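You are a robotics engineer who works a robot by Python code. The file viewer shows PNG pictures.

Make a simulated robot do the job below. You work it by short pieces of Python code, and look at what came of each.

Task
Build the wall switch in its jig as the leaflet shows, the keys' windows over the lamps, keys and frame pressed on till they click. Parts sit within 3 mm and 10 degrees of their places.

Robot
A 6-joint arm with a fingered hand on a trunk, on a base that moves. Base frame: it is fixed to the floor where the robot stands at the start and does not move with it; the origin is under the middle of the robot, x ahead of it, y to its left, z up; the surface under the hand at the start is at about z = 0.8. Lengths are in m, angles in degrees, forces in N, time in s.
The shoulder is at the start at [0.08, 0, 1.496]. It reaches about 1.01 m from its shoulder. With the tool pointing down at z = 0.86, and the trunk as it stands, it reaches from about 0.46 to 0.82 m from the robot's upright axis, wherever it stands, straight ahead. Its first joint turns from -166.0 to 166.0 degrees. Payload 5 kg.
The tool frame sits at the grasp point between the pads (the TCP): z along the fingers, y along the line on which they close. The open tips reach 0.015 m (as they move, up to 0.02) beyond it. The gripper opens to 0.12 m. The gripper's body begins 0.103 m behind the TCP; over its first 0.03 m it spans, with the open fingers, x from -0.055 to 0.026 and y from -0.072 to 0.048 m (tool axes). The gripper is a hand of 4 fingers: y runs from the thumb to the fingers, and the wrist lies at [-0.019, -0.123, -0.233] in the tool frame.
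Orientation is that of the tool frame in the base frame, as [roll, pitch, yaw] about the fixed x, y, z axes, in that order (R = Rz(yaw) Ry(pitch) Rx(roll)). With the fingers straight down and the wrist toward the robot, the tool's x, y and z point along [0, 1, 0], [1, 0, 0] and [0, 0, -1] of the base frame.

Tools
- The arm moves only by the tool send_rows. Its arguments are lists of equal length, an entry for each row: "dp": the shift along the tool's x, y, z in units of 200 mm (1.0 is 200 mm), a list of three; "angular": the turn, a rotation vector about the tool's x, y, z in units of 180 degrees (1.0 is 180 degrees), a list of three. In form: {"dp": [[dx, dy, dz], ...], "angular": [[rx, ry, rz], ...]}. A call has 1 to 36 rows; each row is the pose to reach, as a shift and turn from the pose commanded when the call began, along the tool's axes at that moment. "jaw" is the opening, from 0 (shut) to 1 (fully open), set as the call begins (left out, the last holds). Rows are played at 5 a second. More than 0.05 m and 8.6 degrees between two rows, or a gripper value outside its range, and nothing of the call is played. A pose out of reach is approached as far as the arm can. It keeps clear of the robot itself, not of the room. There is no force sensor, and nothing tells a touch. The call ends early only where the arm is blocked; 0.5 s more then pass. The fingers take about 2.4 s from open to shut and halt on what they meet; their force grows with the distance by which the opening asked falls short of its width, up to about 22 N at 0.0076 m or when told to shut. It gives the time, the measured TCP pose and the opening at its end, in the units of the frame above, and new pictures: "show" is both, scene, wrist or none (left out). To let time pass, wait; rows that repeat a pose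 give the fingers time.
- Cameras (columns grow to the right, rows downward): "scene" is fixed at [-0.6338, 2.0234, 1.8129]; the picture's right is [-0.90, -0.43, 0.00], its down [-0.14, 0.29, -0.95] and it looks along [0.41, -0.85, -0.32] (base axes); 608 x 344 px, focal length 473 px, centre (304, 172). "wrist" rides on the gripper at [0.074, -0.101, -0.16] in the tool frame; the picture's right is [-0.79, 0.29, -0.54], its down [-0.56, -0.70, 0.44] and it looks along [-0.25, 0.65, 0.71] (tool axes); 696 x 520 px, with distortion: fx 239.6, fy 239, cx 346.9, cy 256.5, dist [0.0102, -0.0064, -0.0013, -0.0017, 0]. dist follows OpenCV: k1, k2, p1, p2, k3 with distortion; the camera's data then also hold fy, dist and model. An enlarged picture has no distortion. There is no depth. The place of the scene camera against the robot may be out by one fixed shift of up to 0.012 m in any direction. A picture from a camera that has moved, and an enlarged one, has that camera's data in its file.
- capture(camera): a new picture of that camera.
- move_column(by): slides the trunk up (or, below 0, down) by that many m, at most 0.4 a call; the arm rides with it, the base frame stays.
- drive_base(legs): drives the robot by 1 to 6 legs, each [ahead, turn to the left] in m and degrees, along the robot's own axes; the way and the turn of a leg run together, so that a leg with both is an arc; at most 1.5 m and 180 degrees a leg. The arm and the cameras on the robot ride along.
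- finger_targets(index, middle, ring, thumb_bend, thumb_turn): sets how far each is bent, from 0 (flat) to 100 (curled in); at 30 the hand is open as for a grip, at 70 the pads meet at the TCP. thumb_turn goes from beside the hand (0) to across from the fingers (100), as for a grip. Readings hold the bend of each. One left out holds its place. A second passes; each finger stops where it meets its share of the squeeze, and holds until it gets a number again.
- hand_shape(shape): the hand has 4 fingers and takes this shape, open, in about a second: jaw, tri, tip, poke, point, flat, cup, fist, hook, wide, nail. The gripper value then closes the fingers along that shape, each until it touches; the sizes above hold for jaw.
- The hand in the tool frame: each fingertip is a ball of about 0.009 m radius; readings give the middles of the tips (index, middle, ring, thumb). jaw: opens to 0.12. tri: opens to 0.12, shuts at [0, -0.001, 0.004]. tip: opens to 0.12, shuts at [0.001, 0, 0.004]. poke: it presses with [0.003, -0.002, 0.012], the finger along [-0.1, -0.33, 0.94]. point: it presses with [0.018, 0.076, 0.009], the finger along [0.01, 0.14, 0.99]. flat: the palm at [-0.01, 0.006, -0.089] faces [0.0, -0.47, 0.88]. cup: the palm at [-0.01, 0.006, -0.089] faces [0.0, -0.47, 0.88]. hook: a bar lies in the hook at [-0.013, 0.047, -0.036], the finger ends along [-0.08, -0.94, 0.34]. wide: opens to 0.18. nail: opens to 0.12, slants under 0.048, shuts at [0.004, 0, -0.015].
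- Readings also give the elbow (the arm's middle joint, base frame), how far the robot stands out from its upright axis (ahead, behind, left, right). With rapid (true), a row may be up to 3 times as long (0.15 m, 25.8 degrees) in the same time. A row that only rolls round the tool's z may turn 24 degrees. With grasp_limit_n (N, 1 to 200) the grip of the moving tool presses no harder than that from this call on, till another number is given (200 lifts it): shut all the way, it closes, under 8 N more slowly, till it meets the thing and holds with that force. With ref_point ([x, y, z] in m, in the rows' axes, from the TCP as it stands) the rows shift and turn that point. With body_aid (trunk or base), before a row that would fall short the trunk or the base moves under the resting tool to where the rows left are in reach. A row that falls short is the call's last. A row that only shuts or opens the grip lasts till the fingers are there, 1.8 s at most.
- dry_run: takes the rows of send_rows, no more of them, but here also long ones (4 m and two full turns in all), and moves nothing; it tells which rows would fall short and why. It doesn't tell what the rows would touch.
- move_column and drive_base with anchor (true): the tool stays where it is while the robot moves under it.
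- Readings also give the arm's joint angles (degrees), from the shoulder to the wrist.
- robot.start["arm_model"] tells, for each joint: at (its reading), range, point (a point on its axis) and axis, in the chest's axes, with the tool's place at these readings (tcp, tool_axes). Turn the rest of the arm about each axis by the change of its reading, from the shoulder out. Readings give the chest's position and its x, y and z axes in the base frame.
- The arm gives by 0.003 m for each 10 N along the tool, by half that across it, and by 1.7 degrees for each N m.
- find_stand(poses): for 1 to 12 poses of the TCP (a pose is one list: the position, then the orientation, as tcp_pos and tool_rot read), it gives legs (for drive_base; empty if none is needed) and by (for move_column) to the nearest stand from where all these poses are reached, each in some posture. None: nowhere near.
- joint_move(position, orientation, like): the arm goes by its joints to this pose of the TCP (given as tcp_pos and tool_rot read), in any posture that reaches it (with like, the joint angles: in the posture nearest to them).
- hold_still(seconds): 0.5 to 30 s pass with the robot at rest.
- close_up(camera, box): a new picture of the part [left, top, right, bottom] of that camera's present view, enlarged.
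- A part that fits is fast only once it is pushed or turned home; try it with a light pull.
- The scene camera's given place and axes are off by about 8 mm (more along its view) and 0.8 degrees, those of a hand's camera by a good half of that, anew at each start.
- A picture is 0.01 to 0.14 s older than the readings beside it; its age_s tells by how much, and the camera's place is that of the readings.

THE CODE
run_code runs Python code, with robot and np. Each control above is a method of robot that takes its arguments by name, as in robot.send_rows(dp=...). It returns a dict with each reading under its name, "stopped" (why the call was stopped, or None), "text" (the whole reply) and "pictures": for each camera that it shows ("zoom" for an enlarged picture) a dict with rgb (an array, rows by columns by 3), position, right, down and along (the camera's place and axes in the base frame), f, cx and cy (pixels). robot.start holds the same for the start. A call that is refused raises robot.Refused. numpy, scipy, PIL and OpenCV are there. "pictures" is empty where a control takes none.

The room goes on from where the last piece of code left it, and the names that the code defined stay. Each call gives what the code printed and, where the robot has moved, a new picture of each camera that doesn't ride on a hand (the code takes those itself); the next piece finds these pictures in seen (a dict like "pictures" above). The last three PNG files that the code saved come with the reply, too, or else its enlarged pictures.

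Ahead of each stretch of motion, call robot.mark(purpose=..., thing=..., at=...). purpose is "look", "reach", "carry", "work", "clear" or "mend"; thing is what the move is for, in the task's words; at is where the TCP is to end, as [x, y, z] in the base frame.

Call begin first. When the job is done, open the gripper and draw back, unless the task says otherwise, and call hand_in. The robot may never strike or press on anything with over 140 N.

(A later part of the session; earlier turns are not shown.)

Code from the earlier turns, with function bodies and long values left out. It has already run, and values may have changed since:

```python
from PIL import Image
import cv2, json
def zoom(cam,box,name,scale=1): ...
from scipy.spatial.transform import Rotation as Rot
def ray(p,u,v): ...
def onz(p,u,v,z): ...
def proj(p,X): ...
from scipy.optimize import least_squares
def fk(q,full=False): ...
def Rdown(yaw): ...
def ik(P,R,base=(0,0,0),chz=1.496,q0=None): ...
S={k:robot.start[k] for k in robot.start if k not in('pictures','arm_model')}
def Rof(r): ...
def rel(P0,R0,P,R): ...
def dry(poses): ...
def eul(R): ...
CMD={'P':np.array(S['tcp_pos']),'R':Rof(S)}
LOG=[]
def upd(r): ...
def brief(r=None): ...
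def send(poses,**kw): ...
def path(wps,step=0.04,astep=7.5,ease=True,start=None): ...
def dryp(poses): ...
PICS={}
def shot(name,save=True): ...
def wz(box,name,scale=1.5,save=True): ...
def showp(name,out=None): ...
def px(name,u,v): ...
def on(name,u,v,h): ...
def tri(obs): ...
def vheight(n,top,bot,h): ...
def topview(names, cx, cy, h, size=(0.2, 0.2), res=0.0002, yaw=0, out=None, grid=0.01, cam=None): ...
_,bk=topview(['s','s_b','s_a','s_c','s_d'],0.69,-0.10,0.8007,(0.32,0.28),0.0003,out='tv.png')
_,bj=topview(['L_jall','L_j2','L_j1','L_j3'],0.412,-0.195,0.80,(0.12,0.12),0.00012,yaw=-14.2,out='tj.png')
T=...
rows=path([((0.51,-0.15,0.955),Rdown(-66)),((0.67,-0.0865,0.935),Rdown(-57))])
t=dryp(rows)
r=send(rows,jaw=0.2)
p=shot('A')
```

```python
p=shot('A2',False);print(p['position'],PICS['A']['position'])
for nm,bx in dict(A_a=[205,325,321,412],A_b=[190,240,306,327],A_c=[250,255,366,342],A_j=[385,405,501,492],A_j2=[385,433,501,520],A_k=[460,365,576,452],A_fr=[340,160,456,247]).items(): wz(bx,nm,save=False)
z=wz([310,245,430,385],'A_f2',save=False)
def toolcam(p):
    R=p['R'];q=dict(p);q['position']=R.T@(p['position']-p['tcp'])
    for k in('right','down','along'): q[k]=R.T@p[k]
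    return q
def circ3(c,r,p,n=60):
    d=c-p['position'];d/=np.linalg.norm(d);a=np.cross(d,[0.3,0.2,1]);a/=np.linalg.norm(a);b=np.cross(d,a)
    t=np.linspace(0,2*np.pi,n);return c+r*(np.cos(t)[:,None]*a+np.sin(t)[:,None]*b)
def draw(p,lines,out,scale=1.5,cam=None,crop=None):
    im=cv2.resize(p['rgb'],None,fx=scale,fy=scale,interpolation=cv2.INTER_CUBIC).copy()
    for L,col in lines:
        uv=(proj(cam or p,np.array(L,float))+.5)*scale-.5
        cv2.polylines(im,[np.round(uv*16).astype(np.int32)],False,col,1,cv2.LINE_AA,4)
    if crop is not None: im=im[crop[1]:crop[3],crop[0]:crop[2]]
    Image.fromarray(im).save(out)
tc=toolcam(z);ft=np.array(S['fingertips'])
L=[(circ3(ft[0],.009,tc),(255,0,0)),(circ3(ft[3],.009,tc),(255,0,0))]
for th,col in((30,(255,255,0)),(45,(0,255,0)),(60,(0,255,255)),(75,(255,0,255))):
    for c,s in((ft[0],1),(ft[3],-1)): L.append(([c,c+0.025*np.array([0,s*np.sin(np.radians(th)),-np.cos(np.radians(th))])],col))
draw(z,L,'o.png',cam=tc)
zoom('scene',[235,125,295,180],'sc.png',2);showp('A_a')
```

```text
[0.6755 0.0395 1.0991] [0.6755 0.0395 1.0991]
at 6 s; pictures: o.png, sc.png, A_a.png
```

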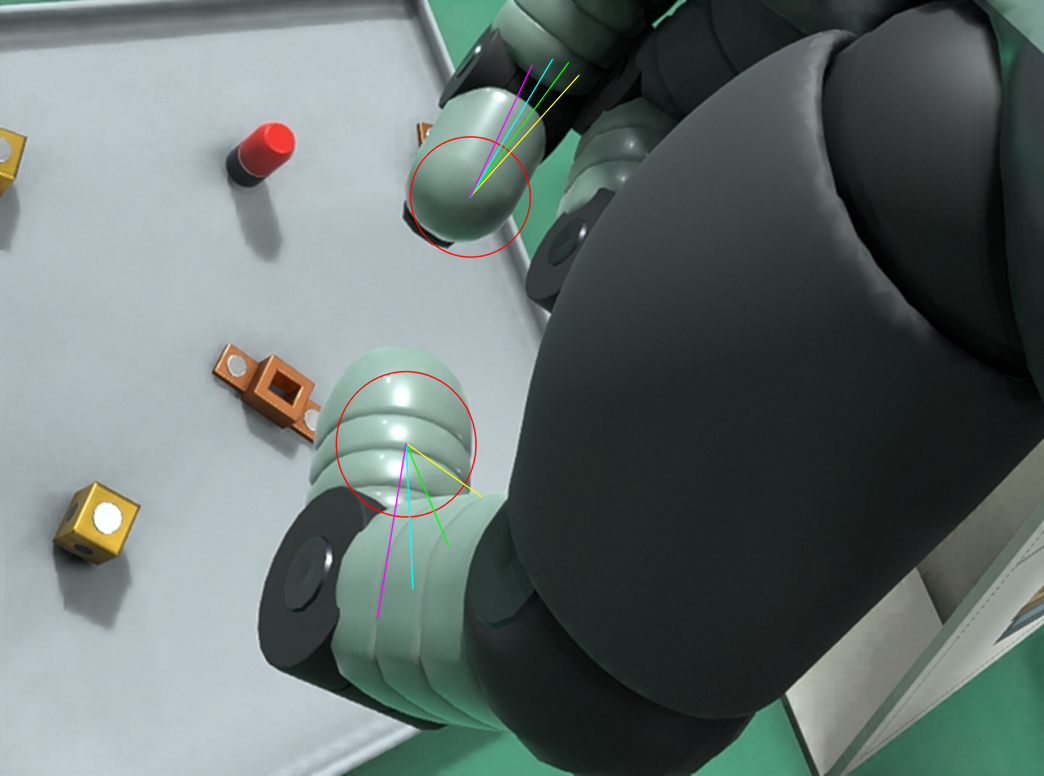

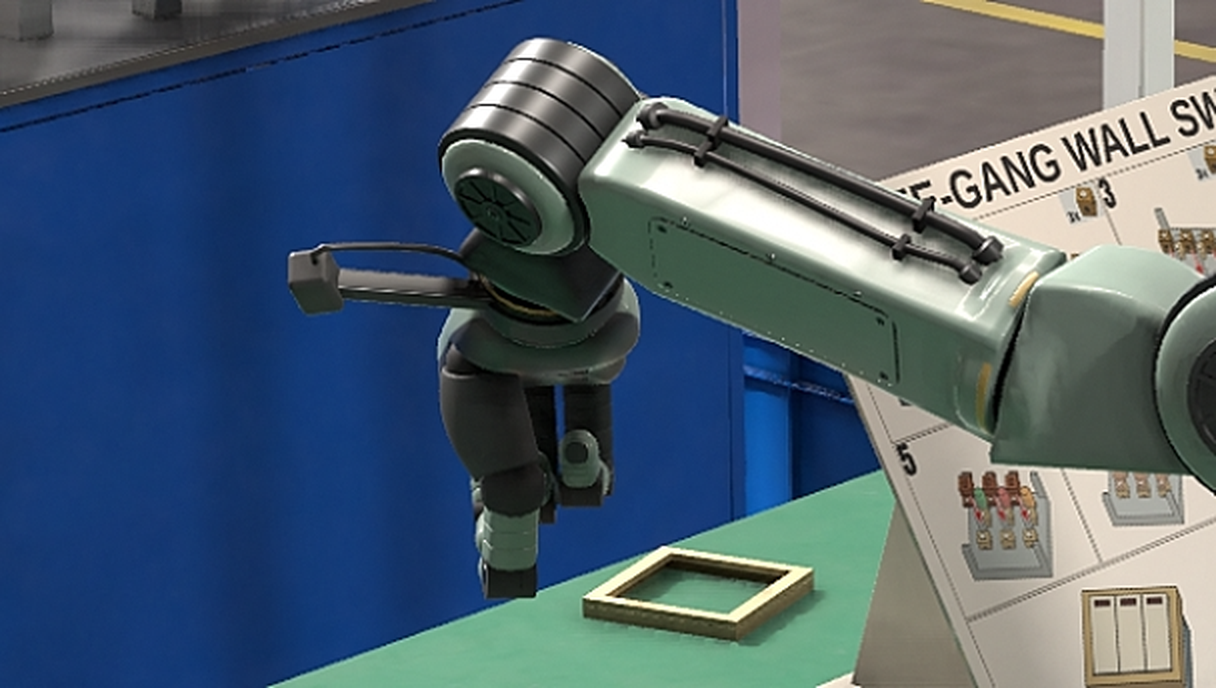

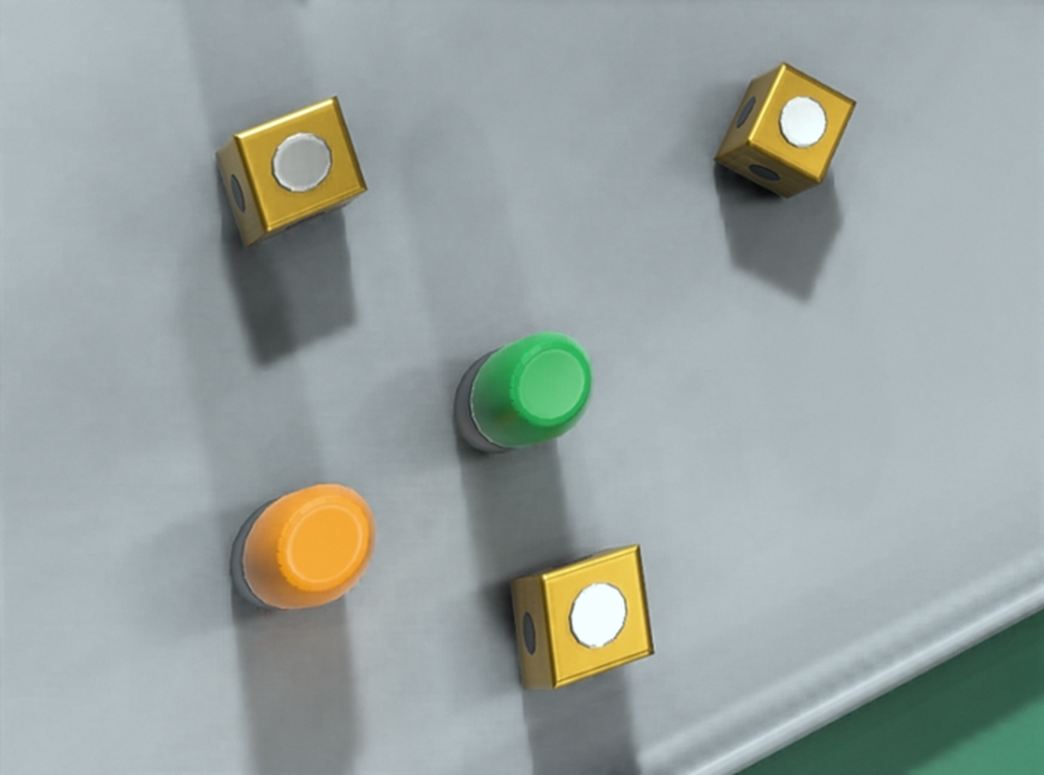

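```python
print(S['text'])
for r in [robot.start]+LOG:
    Tt,Rt=fk(r['joint angles']);print(Tt+np.array([0,0,1.4961]),np.round(eul(Rt),2),'|',r['tcp_pos'],r['tool_rot'],r['chest position'])
showp('s_a');showp('A_j');showp('A_b')
```

```text
t: 6.3
tcp_pos: [0.6674, -0.0847, 0.939]
tool_rot: [-179.8, 0.0, 33.0]
finger_gap: 0.0247
shape: nail
bend: [73.0, 94.0, 96.0, 48.0, 100.0]
fingertips: [[0.004, 0.0191, -0.015], [-0.0122, -0.0052, -0.057], [-0.033, -0.0084, -0.0662], [0.0029, -0.0227, -0.0173]]
joint angles: [-0.8, 18.7, 0.0, 86.0, -30.7, -83.9, 55.5]
elbow: [0.251, 0.0007, 1.1235]
joints allow a turn about the tool's z of: [80.0, -160.0]
trunk travel left (down, up): [-0.775, 0.065]
robot x, y, heading: [0.0032, 0.0011, -0.1]
stands out: [0.718, 0.296, 0.338, 0.338]
chest position: [-0.0006, -0.0002, 1.4961]
chest axes: [[1.0, 0.0, 0.0002], [0.0, 1.0, 0.0001], [-0.0002, -0.0001, 1.0]]
[ 0.7107 -0.0774  1.0251] [179.94   0.02  90.06] | [0.7104, -0.078, 1.0232] [-179.9, 0.0, 90.0] [-0.0002, 0.0, 1.4961]
[ 0.3609 -0.2602  0.9609] [-179.83   -0.21   15.07] | [0.3612, -0.2612, 0.9596] [-179.9, -0.2, 14.9] [-0.0001, -0.0002, 1.4961]
[ 0.3611 -0.2606  0.961 ] [179.88  -0.22  15.12] | [0.3613, -0.2609, 0.9599] [179.9, -0.2, 15.1] [-0.0003, 0.0, 1.4961]
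[ 0.6687 -0.085   0.9385] [-179.87   -0.06   32.92] | [0.6674, -0.0847, 0.939] [-179.8, 0.0, 33.0] [-0.0006, -0.0002, 1.4961]
at 6 s; pictures: s_a.png, A_j.png, A_b.png
```

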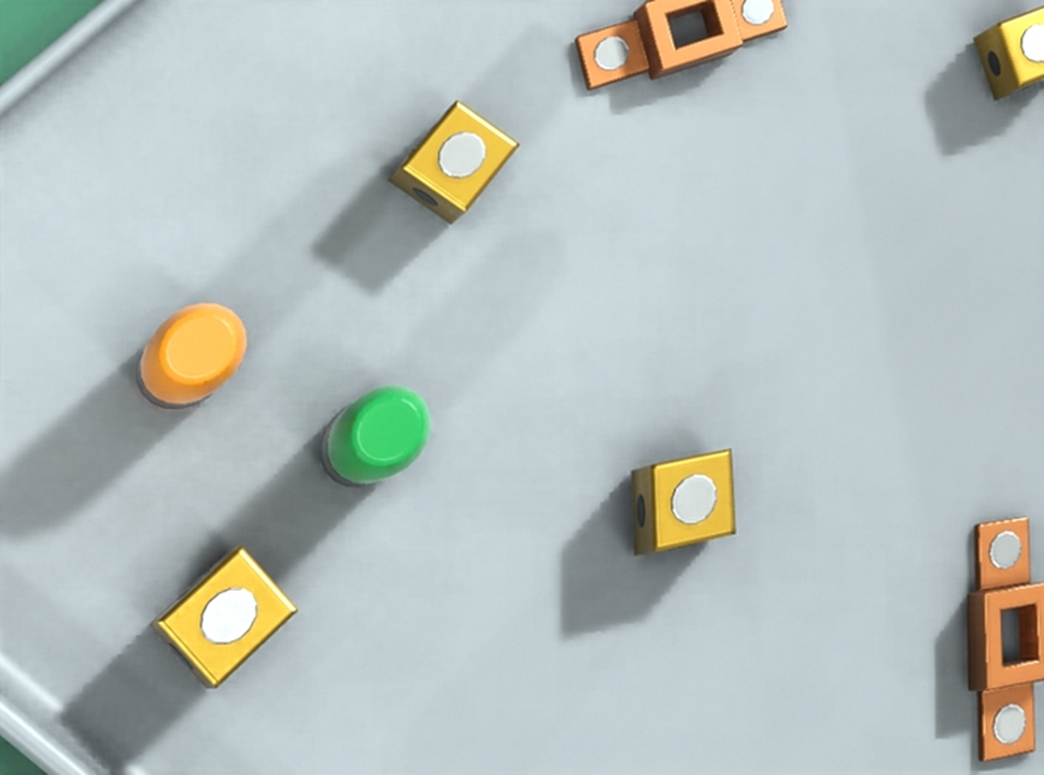

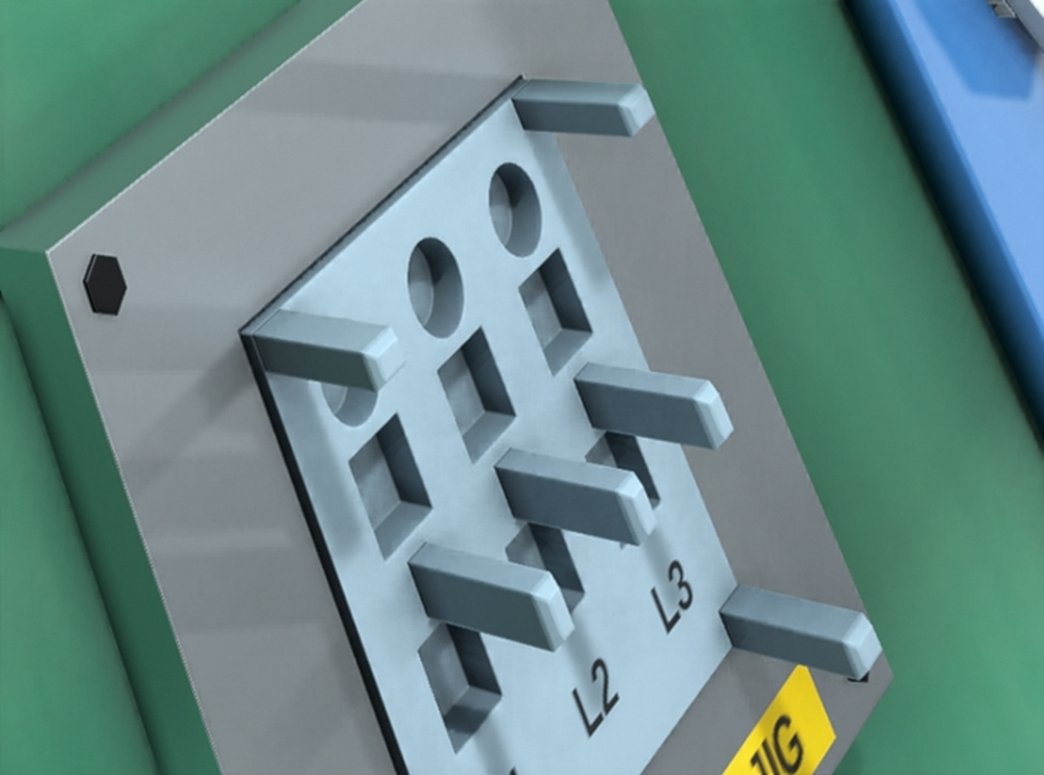

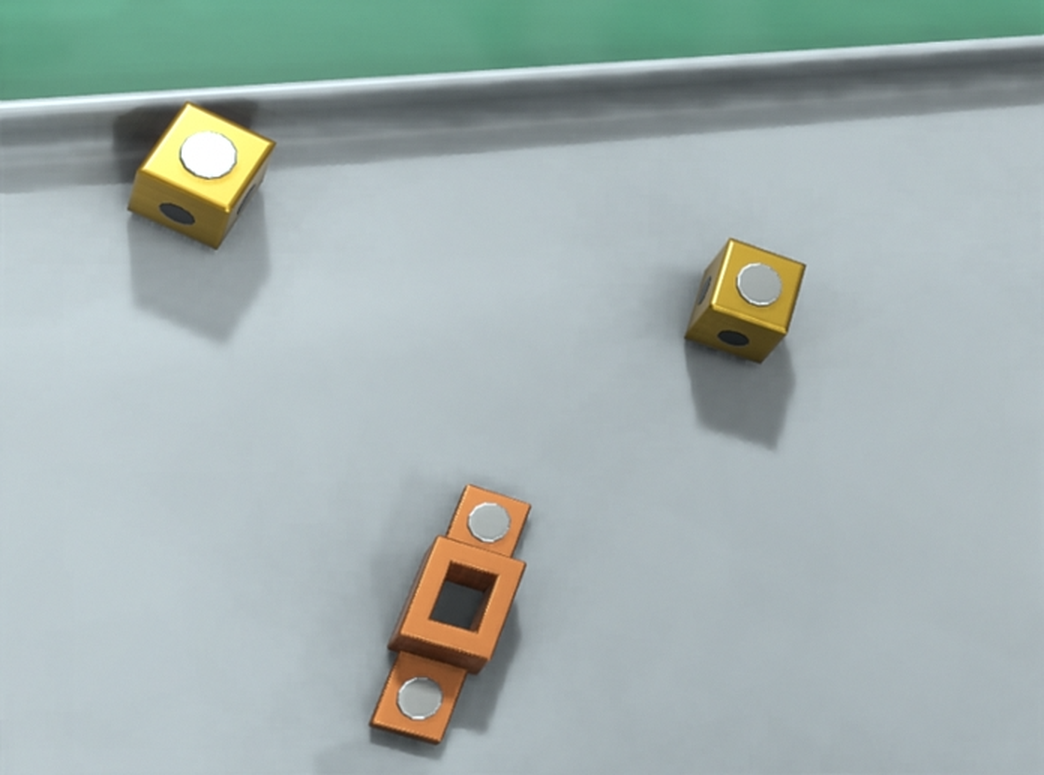

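```python
import time
for k,r in (('s',robot.start),('L',LOG[0]),('L_nail',LOG[1]),('A',LOG[2])):
    Tt,Rt=fk(r['joint angles']);p=PICS[k];print(k,Rt.T@(p['position']-Tt-[0,0,1.4961]),Rt.T@p['right'],Rt.T@p['along'])
def Rc(p): return np.stack([p['right'],p['down'],p['along']],1)
def adj(p,he,dv=None):
    """camera with mount correction he (mm, deg in camera axes) and view correction dv (mm, deg about TCP in base axes)"""
    R=Rc(p);pos=p['position']+R@he[:3]/1000;R=R@Rot.from_rotvec(np.radians(he[3:])).as_matrix()
    if dv is not None:
        Rd=Rot.from_rotvec(np.radians(dv[3:])).as_matrix();pos=p['tcp']+Rd@(pos-p['tcp'])+dv[:3]/1000;R=Rd@R
    q=dict(p);q['position']=pos;q['right'],q['down'],q['along']=R.T;return q
def pj(p,X):
    X=np.atleast_2d(X)-p['position'];z=X@p['along']
    if 'dist' in p: return proj(p,X+p['position'])
    return np.stack([p['cx']+p['f']*(X@p['right'])/z,p['cy']+p['f']*(X@p['down'])/z],1)
def Rz(d): return Rot.from_euler('z',d,degrees=True).as_matrix()
PTS={'T1':[('s_a',229,615),('A_a',598,614)],'T2':[('s_a',694,498),('A_a',803,121)],'T3':[('s_a',462,154),('A_a',302,162)],'T6':[('s_d',420,426),('L_t',374,388)],
'green':[('s_a',391,429),('A_a',551,384)],'orange':[('s_a',203,347),('A_a',326,542)],'B1a':[('s_a',611,52),('A_b',420,697)]}
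for nm,X,a,b in (('T4',(0.76,-0.1054,.8007),'s_b',('A_b',759,284)),('T5',(0.8041,-0.0433,.8007),'s_b',('A_b',208,154))):
    print(nm,(pj(PICS[a],np.array(X))+.5)*1.5-.5)
JO=[]
cn=[(1,1),(1,-1),(-1,-1),(-1,1)]
for n,col,row,cs in [('L_j1',1,1,[(251,197),(383,126),(434,223),(304,297)]),('L_j1',1,-1,[(353,387),(483,309),(535,409),(410,489)]),('L_j1',0,-1,[(585,246),(698,178),(748,270),(637,341)]),('L_j1',-1,-1,[(789,123),(888,62),(936,148),(840,210)]),('L_j1',0,1,[(486,69),(603,8),None,(538,163)]),('L_j2',-1,1,[(428,286),(529,232),None,(479,374)]),
 ('A_j',1,1,[(349,461),(397,412),(431,507),(387,558)]),('A_j',0,1,[(438,369),(480,326),(516,414),(474,463)]),('A_j',-1,1,[(519,288),(559,247),(593,331),(555,375)]),('A_j',1,-1,[(418,651),None,(502,694),(456,752)])]:
    for (sx,sy),c in zip(cn,cs):
        if c: JO.append((n,col,row,sx,sy,c))
views=['s','L','A'];names=list(PTS)
def unpack(x): return x[:6],{v:x[6+6*i:12+6*i] for i,v in enumerate(views)},x[24:31],x[31:].reshape(-1,3)
def res(x,sp,sr):
    he,dv,j,P=unpack(x);out=[he[:3]/3,he[3:]/.35]
    for v in views: out+=[dv[v][:3]/sp,dv[v][3:]/sr]
    cams={}
    def cam(n):
        if n not in cams: cams[n]=adj(PICS[n],he,dv[n.split('_')[0]])
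        return cams[n]
    for i,k in enumerate(names):
        for n,u,v in PTS[k]: out.append((pj(cam(n),P[i]/1000)[0]-px(n,u,v))/.6)
    for n,col,row,sx,sy,c in JO:
        X=(j[:3]+Rz(j[3])@np.array([row*j[5]+sx*j[6],col*j[4]+sy*j[6],0]))/1000
        out.append((pj(cam(n),X)[0]-px(n,*c))/.7)
    out.append([(P[0,2]-P[i,2])/.05 for i in(1,2,3)]);out.append([(P[4,2]-P[5,2])/.05])
    return np.concatenate(out)
x0=np.r_[np.zeros(24),416,-193.5,800,-14.2,24.75,12.4,6.6,np.concatenate([tri(PTS[k])[0]*1000 for k in names])]
for sp,sr in((.01,.002),(.8,.12)):
    s=least_squares(res,x0,args=(sp,sr));he,dv,j,P=unpack(s.x)
    print('cost',s.cost,len(s.fun),'he',he,'\n',dv,'\njig',j,'\n',P, '\nsd',np.sqrt(np.diag(np.linalg.inv(s.jac.T@s.jac)))[[0,1,2,3,4,5,24,25,26,28]])
```

```text
s [ 0.0747 -0.1017 -0.16  ] [-0.7896  0.2886 -0.5414] [-0.2516  0.6526  0.7148]
L [ 0.0734 -0.1017 -0.1592] [-0.79    0.2859 -0.5424] [-0.2536  0.6533  0.7135]
L_nail [ 0.0736 -0.1013 -0.1603] [-0.7901  0.2878 -0.5413] [-0.2518  0.6526  0.7147]
A [ 0.0736 -0.1012 -0.1603] [-0.7884  0.2893 -0.543 ] [-0.2526  0.6527  0.7143]
T4 [[686.0021 486.9564]]
T5 [[512.7522 126.4287]]
cost 41.71789426410429 130 he [-1.8608  2.2025 -2.7101 -0.514  -0.1513  0.2945] 
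 {'s': array([-0.    , -0.    ,  0.0003, -0.    , -0.    , -0.    ]), 'L': array([ 0.0001, -0.    ,  0.0002,  0.    , -0.    ,  0.0001]), 'A': array([-0.0001,  0.    , -0.0004,  0.    ,  0.    , -0.    ])} 
jig [ 415.4873 -185.4834  810.9957  -14.7154   23.8796   11.954     6.3406] 
 [[ 625.5559  -32.3116  812.0438]
 [ 661.0382  -82.4692  812.0466]
 [ 688.9449  -25.5454  812.0438]
 [ 581.2562 -170.0314  812.0422]
 [ 651.5274  -37.0224  819.7057]
 [ 650.9839   -9.3044  819.7053]
 [ 715.3874  -37.9364  801.3865]] 
sd [1.6964 1.4144 2.2068 0.1069 0.0828 0.0412 0.1588 0.1385 3.015  0.0321]
cost 38.113547700968546 130 he [-2.3773  1.2139 -2.5273 -0.4654 -0.1535  0.1308] 
 {'s': array([-0.1429, -0.1337,  0.1659, -0.0387, -0.0494, -0.0732]), 'L': array([ 0.2388, -0.1372,  0.3997,  0.0307, -0.0475,  0.0664]), 'A': array([-0.0959,  0.2711, -0.5657,  0.0475,  0.0503, -0.0243])} 
jig [ 416.4693 -186.0327  811.0191  -14.5292   23.9114   11.9653    6.3497] 
 [[ 626.3805  -32.1365  812.3344]
 [ 661.9135  -82.153   812.3354]
 [ 689.6714  -25.2475  812.3356]
 [ 582.2309 -169.9158  812.3338]
 [ 652.3366  -36.7579  820.0766]
 [ 651.7432   -9.0973  820.0768]
 [ 716.0479  -37.5353  801.8583]] 
sd [1.9336 1.7528 2.3294 0.1853 0.1551 0.1661 1.278  1.3699 3.3026 0.1045]
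at 6 s; pictures: none, as the robot has not moved
```

```python
s=least_squares(res,x0,args=(.01,.002));HE,_,JIG,PP=unpack(s.x);HE=HE.copy()
MP=np.array([0.0738,-0.1015,-0.160])
_r=np.array([-0.7895,0.2879,-0.542]);_a=np.array([-0.2524,0.6528,0.7143]);_a/=np.linalg.norm(_a);_r-=_a*(_r@_a);_r/=np.linalg.norm(_r)
MR=np.stack([_r,np.cross(_a,_r),_a],1)
def toolpose(p):
    U,_,Vt=np.linalg.svd(Rc(p)@MR.T);R=U@Vt
    return p['position']-R@MP,R
MOUNT=[]
def sync(name=None,save=False,setcmd=True):
    p=shot(name or 'tmp',save);P,R=toolpose(p);p['P']=P;p['Rt']=R
    MOUNT.append((p['position'].copy(),Rc(p),np.array(S['tcp_pos']),Rof(S),S['joint angles'],S['chest position']))
    e=Rot.from_matrix(R@CMD['R'].T).as_rotvec()
    print('actual',P,'yaw %.2f'%yawof(R),'tilt',np.degrees(R[:2,2]).round(2),'| off cmd mm',((P-CMD['P'])*1000).round(2),np.degrees(e).round(2),'gap',S['finger_gap'])
    if setcmd: CMD['P']=P.copy();CMD['R']=R.copy()
    return p
def yawof(R): return np.degrees(np.arctan2(R[1,1],R[0,1]))
sync()
robot.mark(purpose='reach',thing='first terminal',at=[0.661,-0.0825,0.815])
r=robot.hand_shape(shape='tip');upd(r);print(r['fingertips'])
r=robot.move_column(by=-0.075);upd(r);CMD['P'][2]-=0.075;sync()
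r=send(path([((0.661,-0.0825,0.848),Rdown(-57))],step=0.006),jaw=0.2);print(r['fingertips'],r['bend'],r['chest position'])
p=sync('B',True)
wz([290,270,406,357],'B_f')
```

```text
actual [ 0.6686 -0.0855  0.9388] yaw -57.01 tilt [-0.1   0.13] | off cmd mm [-1.42  1.03  3.84] [ 0.13  0.1  -0.01] gap 0.0247
[[0.0001, 0.0674, 0.0037], [-0.0118, -0.004, -0.055], [-0.0328, -0.0081, -0.0643], [0.0013, -0.0674, 0.0029]]
actual [ 0.6677 -0.0856  0.8646] yaw -56.99 tilt [0.08 0.11] | off cmd mm [-0.84 -0.14  0.81] [-0.01 -0.19  0.02] gap 0.1182
[[0.0003, 0.0433, 0.0049], [-0.0118, -0.004, -0.055], [-0.0328, -0.0081, -0.0643], [0.0, -0.0398, 0.0045]] [46.0, 93.0, 95.0, 47.0, 100.0] [-0.0002, -0.0002, 1.4208]
actual [ 0.6616 -0.0835  0.8465] yaw -57.02 tilt [0.08 0.12] | off cmd mm [ 0.56 -1.   -1.46] [ 0.12 -0.08 -0.02] gap 0.0687
at 11 s; pictures: scene, B.png, B_f.png
```

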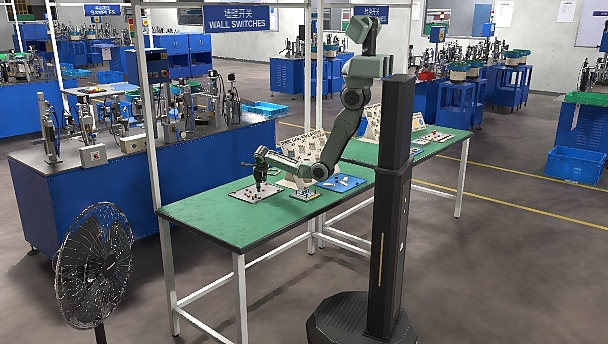

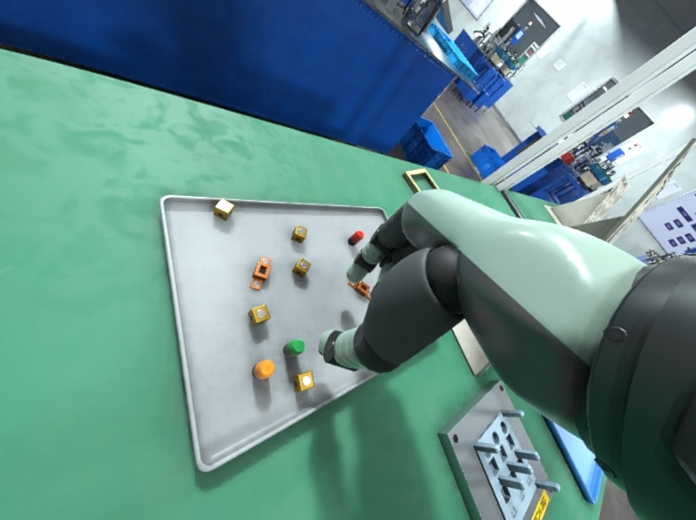

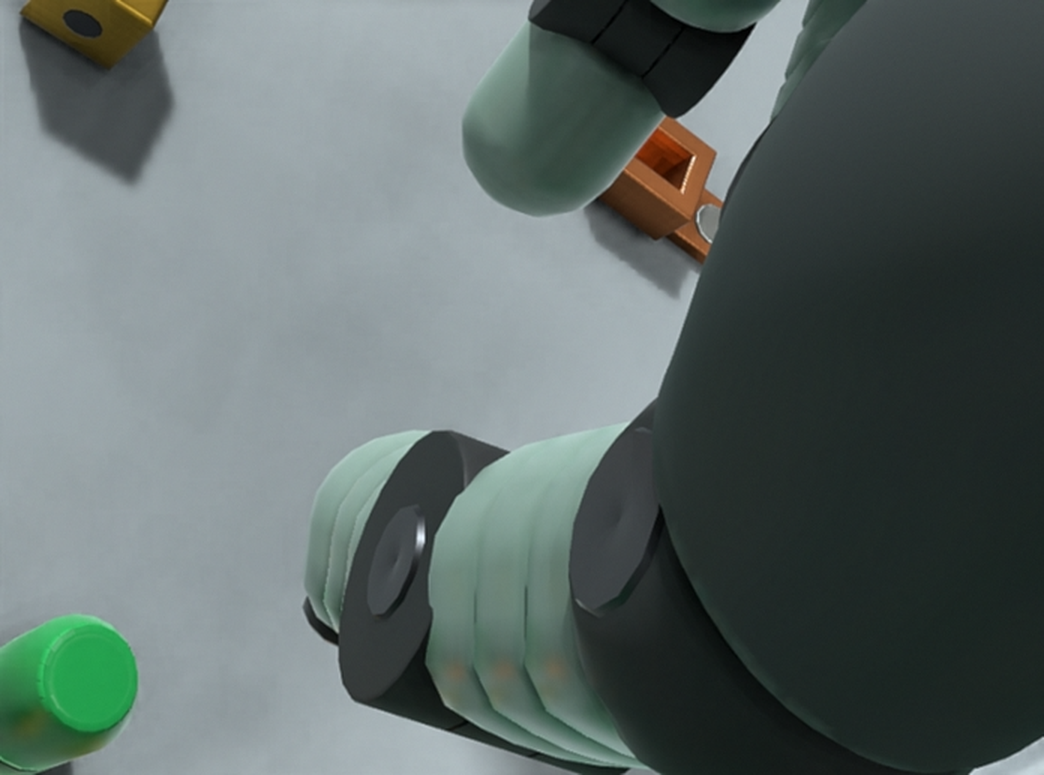

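```python
p=sync('B',True,setcmd=True)
for nm,bx in dict(B_a=[230,315,346,402],B_b=[225,215,341,302],B_c=[205,185,321,272],B_j=[440,400,556,487],B_j2=[445,430,561,517],B_r=[300,200,416,287]).items(): wz(bx,nm,save=False)
wz([290,270,406,357],'B_f')
showp('B_b');showp('B_a')
```

```text
actual [ 0.6617 -0.0835  0.8466] yaw -57.03 tilt [0.09 0.12] | off cmd mm [0.13 0.02 0.09] [ 0.01 -0.02 -0.01] gap 0.0687
at 11 s; pictures: B_f.png, B_b.png, B_a.png
```

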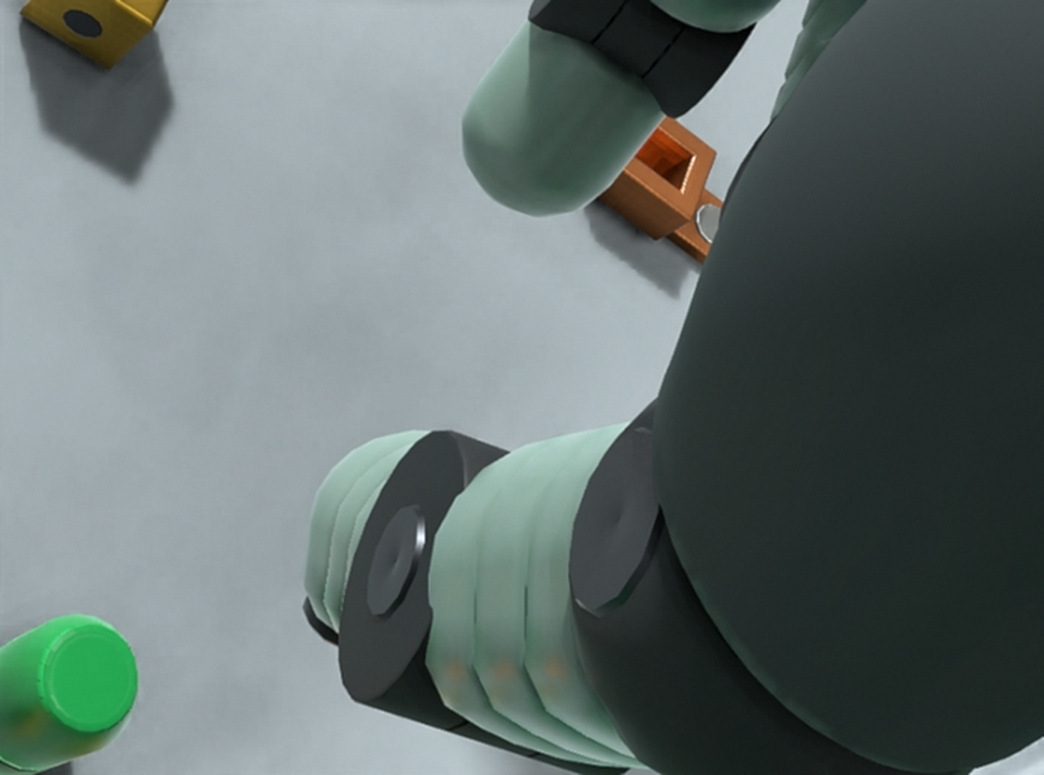

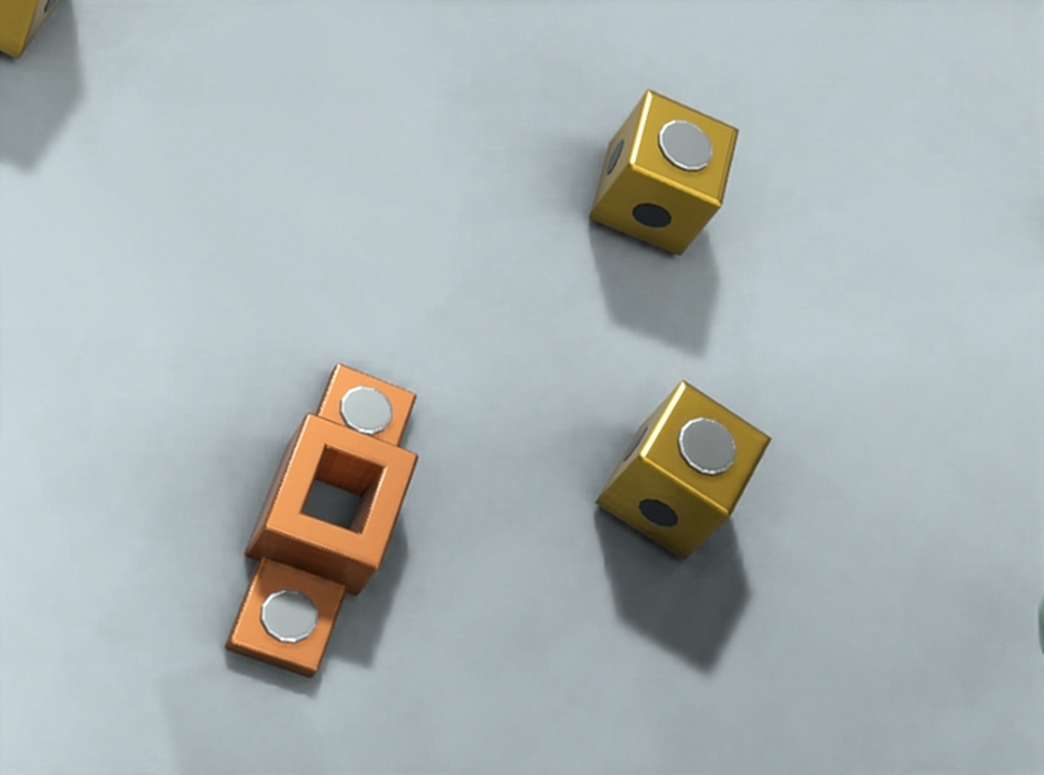

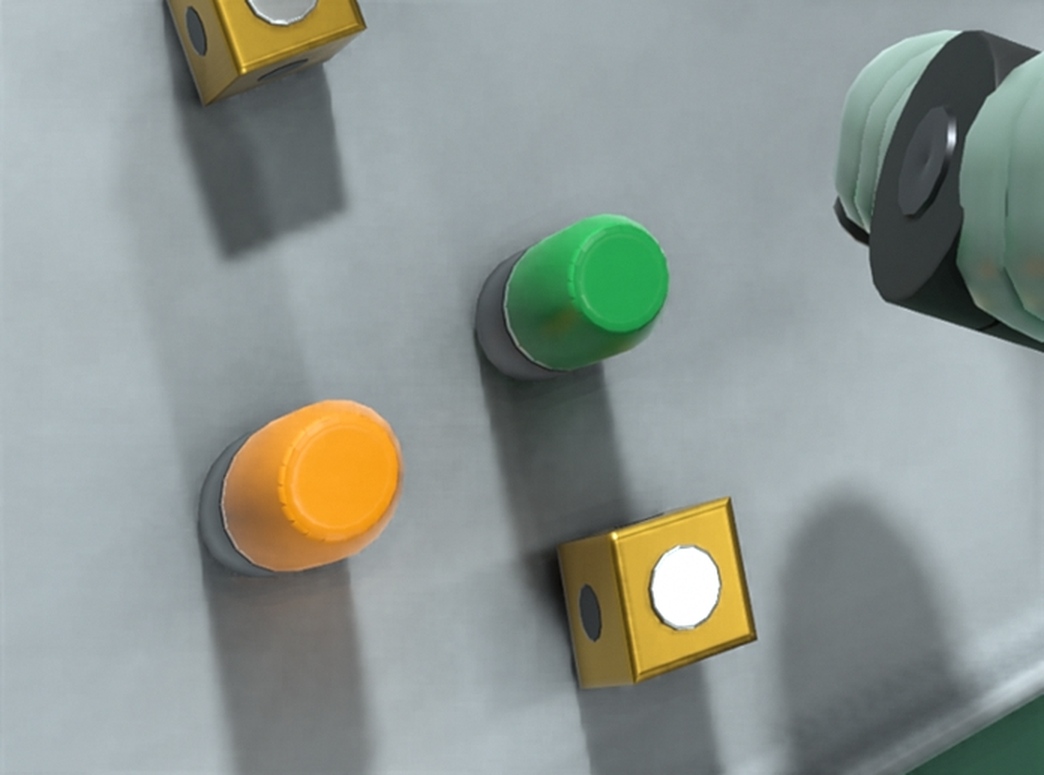

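```python
showp('B_j');showp('s_b');showp('B_c')
```

```text
at 11 s; pictures: B_j.png, s_b.png, B_c.png
```

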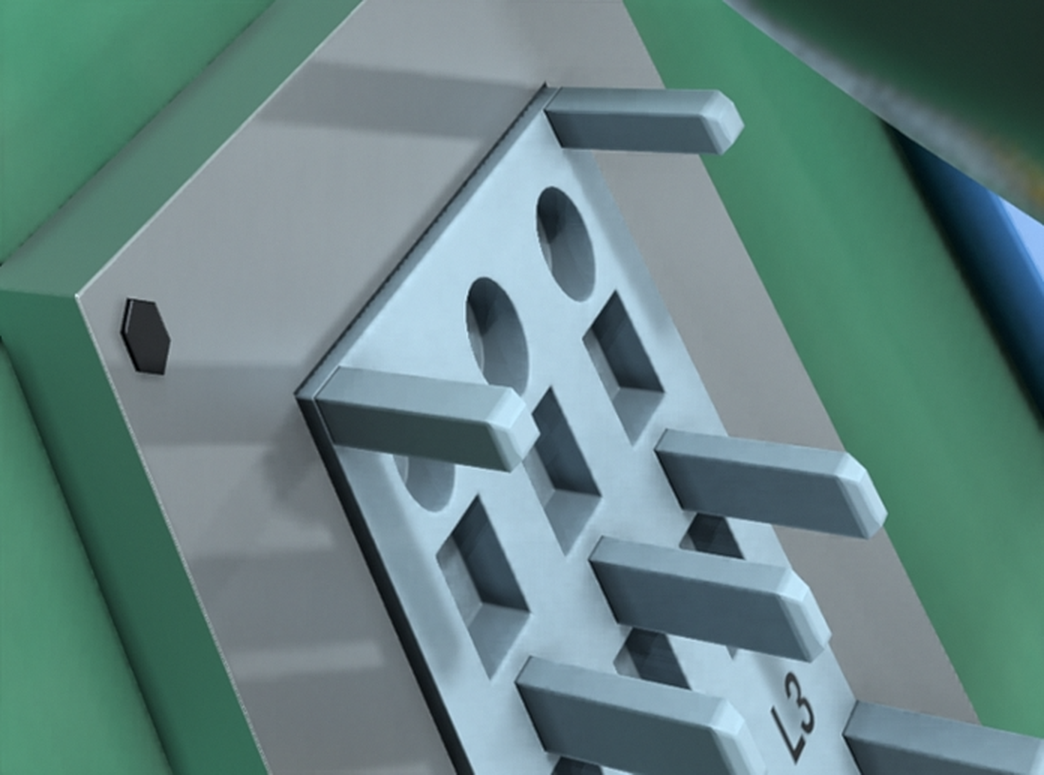

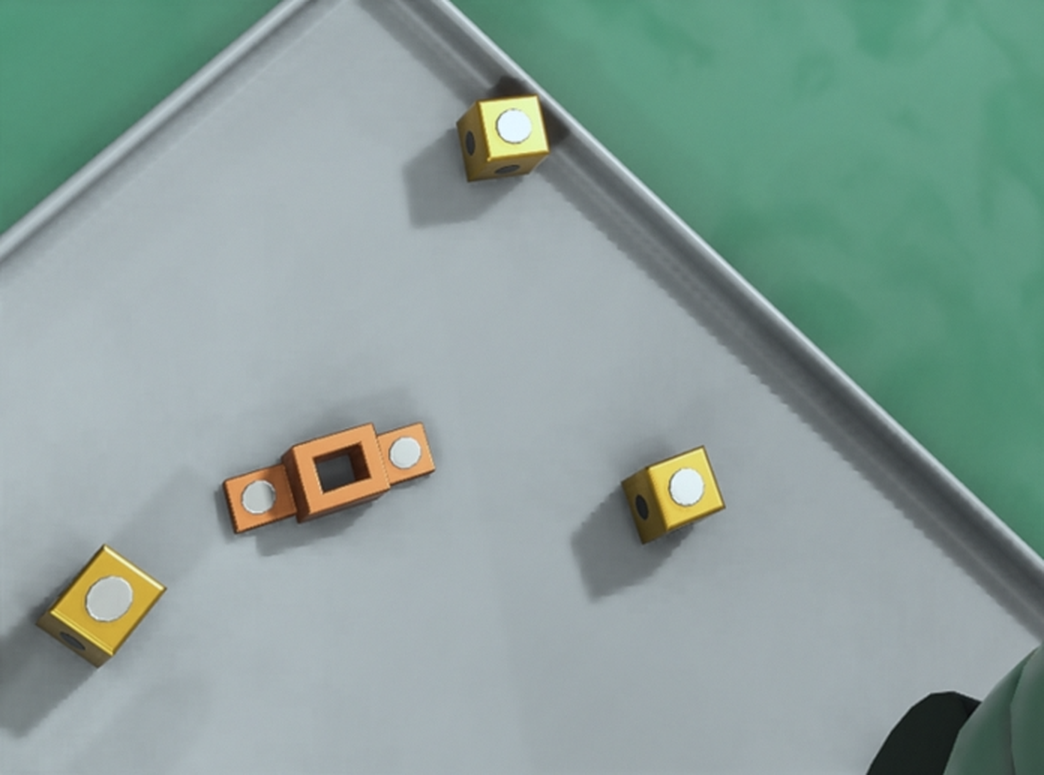

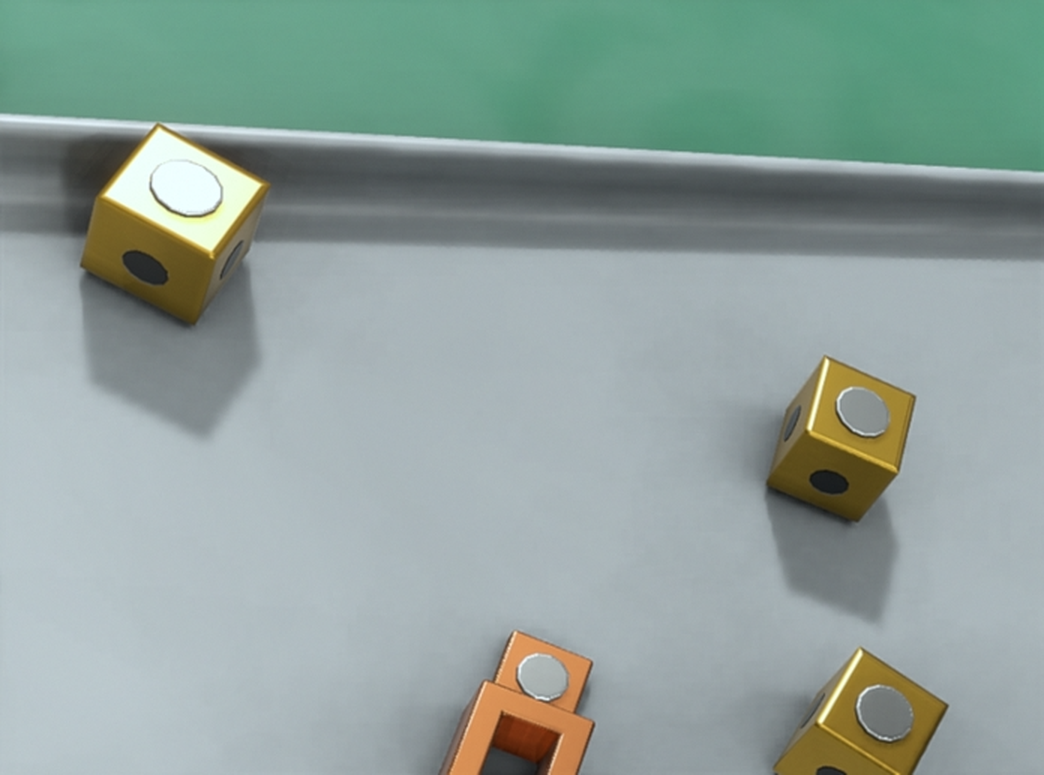

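```python
PTS={'T1':[('s_a',229,615),('A_a',598,614),('B_a',685,587)],'T2':[('s_a',694,498),('A_a',803,121)],'T3':[('s_a',462,154),('A_a',302,162),('s_b',109,599)],'T6':[('s_d',420,426),('L_t',374,388)],
'green':[('s_a',391,429),('A_a',551,384),('B_a',620,274)],'orange':[('s_a',203,347),('A_a',326,542),('B_a',340,476)],'B1a':[('s_a',611,52),('A_b',420,697),('B_b',289,615),('s_b',259,496)],
'T4':[('s_b',686,487),('A_b',759,284),('B_b',685,145),('B_c',862,411)],'T5':[('s_b',514,126),('A_b',208,154),('B_c',186,187)],'B1b':[('s_b',405,452),('A_b',489,522),('B_b',366,410),('B_c',543,677)]}
for n,col,row,cs in [('B_j',1,1,[(436,556),(479,494),(531,612),(491,679)]),('B_j',0,1,[None,(552,386),(602,496),(568,556)]),('B_j',-1,1,[(583,338),(618,290),(665,392),(634,445)])]:
    for (sx,sy),c in zip(cn,cs):
        if c: JO.append((n,col,row,sx,sy,c))
views=['s','L','A','B'];names=list(PTS)
def unpack(x):
    k=6+6*len(views);return x[:6],{v:x[6+6*i:12+6*i] for i,v in enumerate(views)},x[k:k+7],x[k+7:].reshape(-1,3)
_res=res
def res2(x,sp,sr):
    P=unpack(x)[3];return np.r_[_res(x,sp,sr),(P[0,2]-P[7,2])/.05,(P[0,2]-P[8,2])/.05,(P[6,2]-P[9,2])/.05]
x0=np.r_[np.zeros(6+6*len(views)),JIG,np.concatenate([tri(PTS[k])[0]*1000 for k in names])]
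for sp,sr in((.8,.12),(.1,.02)):
    s=least_squares(res2,x0,args=(sp,sr));he,dv,j,P=unpack(s.x)
    print('cost',s.cost,len(s.fun),'he',he,'\n',dv,'\njig',j,'\n',P, '\nsd',np.sqrt(np.diag(np.linalg.inv(s.jac.T@s.jac)))[[0,1,2,3,4,5,30,31,32,34]])
HE=he.copy();JIG=j.copy()
def cam(n): return adj(PICS[n],HE)
def on(n,u,v,h): return onz(cam(n),*px(n,u,v),h)
def vh(n,top,bot,h,known='top'):
    a,b=(top,bot) if known=='top' else (bot,top)
    T_=on(n,*a,h);o,d=ray(cam(n),*px(n,*b));t=((T_-o)[:2]@d[:2])/(d[:2]@d[:2]);B=o+t*d;return round(abs(h-B[2])*1000,2)
hj=JIG[2]/1000
def tojig(X): return Rz(JIG[3]).T@(np.array(X)*1000-JIG[:3])
print('depth',vh('B_j',(531,612),(482,601),hj),vh('B_j',(665,392),(619,387),hj),vh('A_j',(431,507),(399,497),hj))
print('post shoulder',vh('B_j',(835,476),(654,448),hj,'bot'),vh('B_j',(847,451),(667,429),hj,'bot'),vh('A_j',(529,591),(408,563),hj,'bot'))
print('post base',[tojig(on('B_j',u,v,hj)) for u,v in[(654,448),(667,429),(682,509),(589,560),(602,536),(619,624)]])
print('corner post',vh('B_j',(702,117),(544,110),hj,'bot'),[tojig(on('B_j',u,v,hj)) for u,v in[(544,110),(559,87),(563,147),(315,401),(338,367),(335,446)]])
print('lamp',[tojig(on('L_j2',u,v,hj)) for u,v in[(243,306),(444,202)]])
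ht=P[0,2]/1000
for n,c,b in(('B_b',[(683,381),(771,438),(731,515),(641,456)],(688,557)),('B_a',[(612,532),(731,497),(758,640),(635,683)],None),('B_c',[(158,123),(271,185),(213,256),(100,195)],(195,325))):
    Q=np.array([on(n,u,v,ht-.0003) for u,v in c]);print(n,Q.mean(0),np.linalg.norm(Q-np.roll(Q,1,0),axis=1)*1000, b and vh(n,c[2],b,ht-.0003))
```

```text
cost 54.121827643650064 195 he [-1.5994  1.5426 -2.1726 -0.5282 -0.2122  0.2304] 
 {'s': array([-0.0613, -0.1596,  0.2161, -0.0384, -0.0295, -0.0699]), 'L': array([ 0.261 , -0.1915,  0.1839,  0.0219, -0.057 ,  0.083 ]), 'A': array([ 0.2557,  0.145 , -0.4309,  0.0031,  0.0547, -0.0237]), 'B': array([-0.4554,  0.2062,  0.0309,  0.0473, -0.0111, -0.028 ])} 
jig [ 416.0184 -186.1496  810.6372  -14.5853   23.9213   11.9723    6.3344] 
 [[ 626.1864  -32.537   812.2263]
 [ 661.6677  -82.5746  812.2271]
 [ 689.4744  -25.7038  812.2264]
 [ 581.8589 -170.2158  812.225 ]
 [ 652.2497  -37.2743  819.9498]
 [ 651.5702   -9.4185  819.9444]
 [ 715.9121  -38.0778  801.4716]
 [ 748.3363 -101.2858  812.2242]
 [ 791.4817  -41.7801  812.227 ]
 [ 733.5204  -55.5935  801.4705]] 
sd [1.8567 1.6487 2.2842 0.1525 0.1196 0.1423 1.2023 1.2349 3.16   0.0816]
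cost 64.44558176896159 195 he [-1.2602  2.553  -3.1292 -0.4491 -0.1737  0.3684] 
 {'s': array([ 0.0007,  0.0014,  0.0742, -0.0028, -0.0041, -0.0066]), 'L': array([ 0.0194,  0.0073, -0.0025,  0.0011, -0.0012,  0.01  ]), 'A': array([ 0.1498,  0.0178, -0.0814,  0.0001, -0.0038,  0.004 ]), 'B': array([-0.1699, -0.0265,  0.0097,  0.0045,  0.0042, -0.0086])} 
jig [ 415.3906 -185.5571  810.8727  -14.7088   23.9319   11.9725    6.3319] 
 [[ 625.5982  -32.29    812.5202]
 [ 661.0479  -82.4709  812.5228]
 [ 688.9291  -25.5674  812.5195]
 [ 581.287  -170.0164  812.5174]
 [ 651.6435  -37.1581  819.9612]
 [ 650.9869   -9.2315  819.955 ]
 [ 715.4245  -37.9631  801.793 ]
 [ 747.8832 -101.3807  812.5229]
 [ 791.1944  -41.8002  812.5217]
 [ 733.0653  -55.5415  801.7924]] 
sd [1.6526 1.3718 2.1573 0.07   0.0474 0.0332 0.223  0.199  3.0071 0.0279]
depth 6.09 6.13 6.16
post shoulder 21.87 22.04 21.68
post base [array([  3.5565, -21.7381,   0.    ]), array([  3.382 , -26.5336,   0.    ]), array([ -3.4193, -21.5884,   0.    ]), array([3.3224, 2.3423, 0.    ]), array([ 3.4671, -2.4098,  0.    ]), array([-3.6641,  2.177 ,  0.    ])]
corner post 21.21 [array([ 39.8386, -33.0335,   0.    ]), array([ 40.1831, -39.2139,   0.    ]), array([ 34.9202, -33.3488,   0.    ]), array([39.5786, 40.0666,  0.    ]), array([39.9344, 33.3832,  0.    ]), array([34.79  , 39.9485,  0.    ])]
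lamp [array([26.961 ,  0.0698,  0.    ]), array([ 26.9889, -23.7093,   0.    ])]
B_b [ 0.7131 -0.0833  0.8122] [11.2759 11.7175 11.4937 11.6535] 11.91
B_a [ 0.6257 -0.0324  0.8122] [11.9377 11.6436 11.8616 11.8647] None
B_c [ 0.7913 -0.0419  0.8122] [11.4588 11.8848 11.5503 11.4455] 12.54
at 11 s; pictures: none, as the robot has not moved
```

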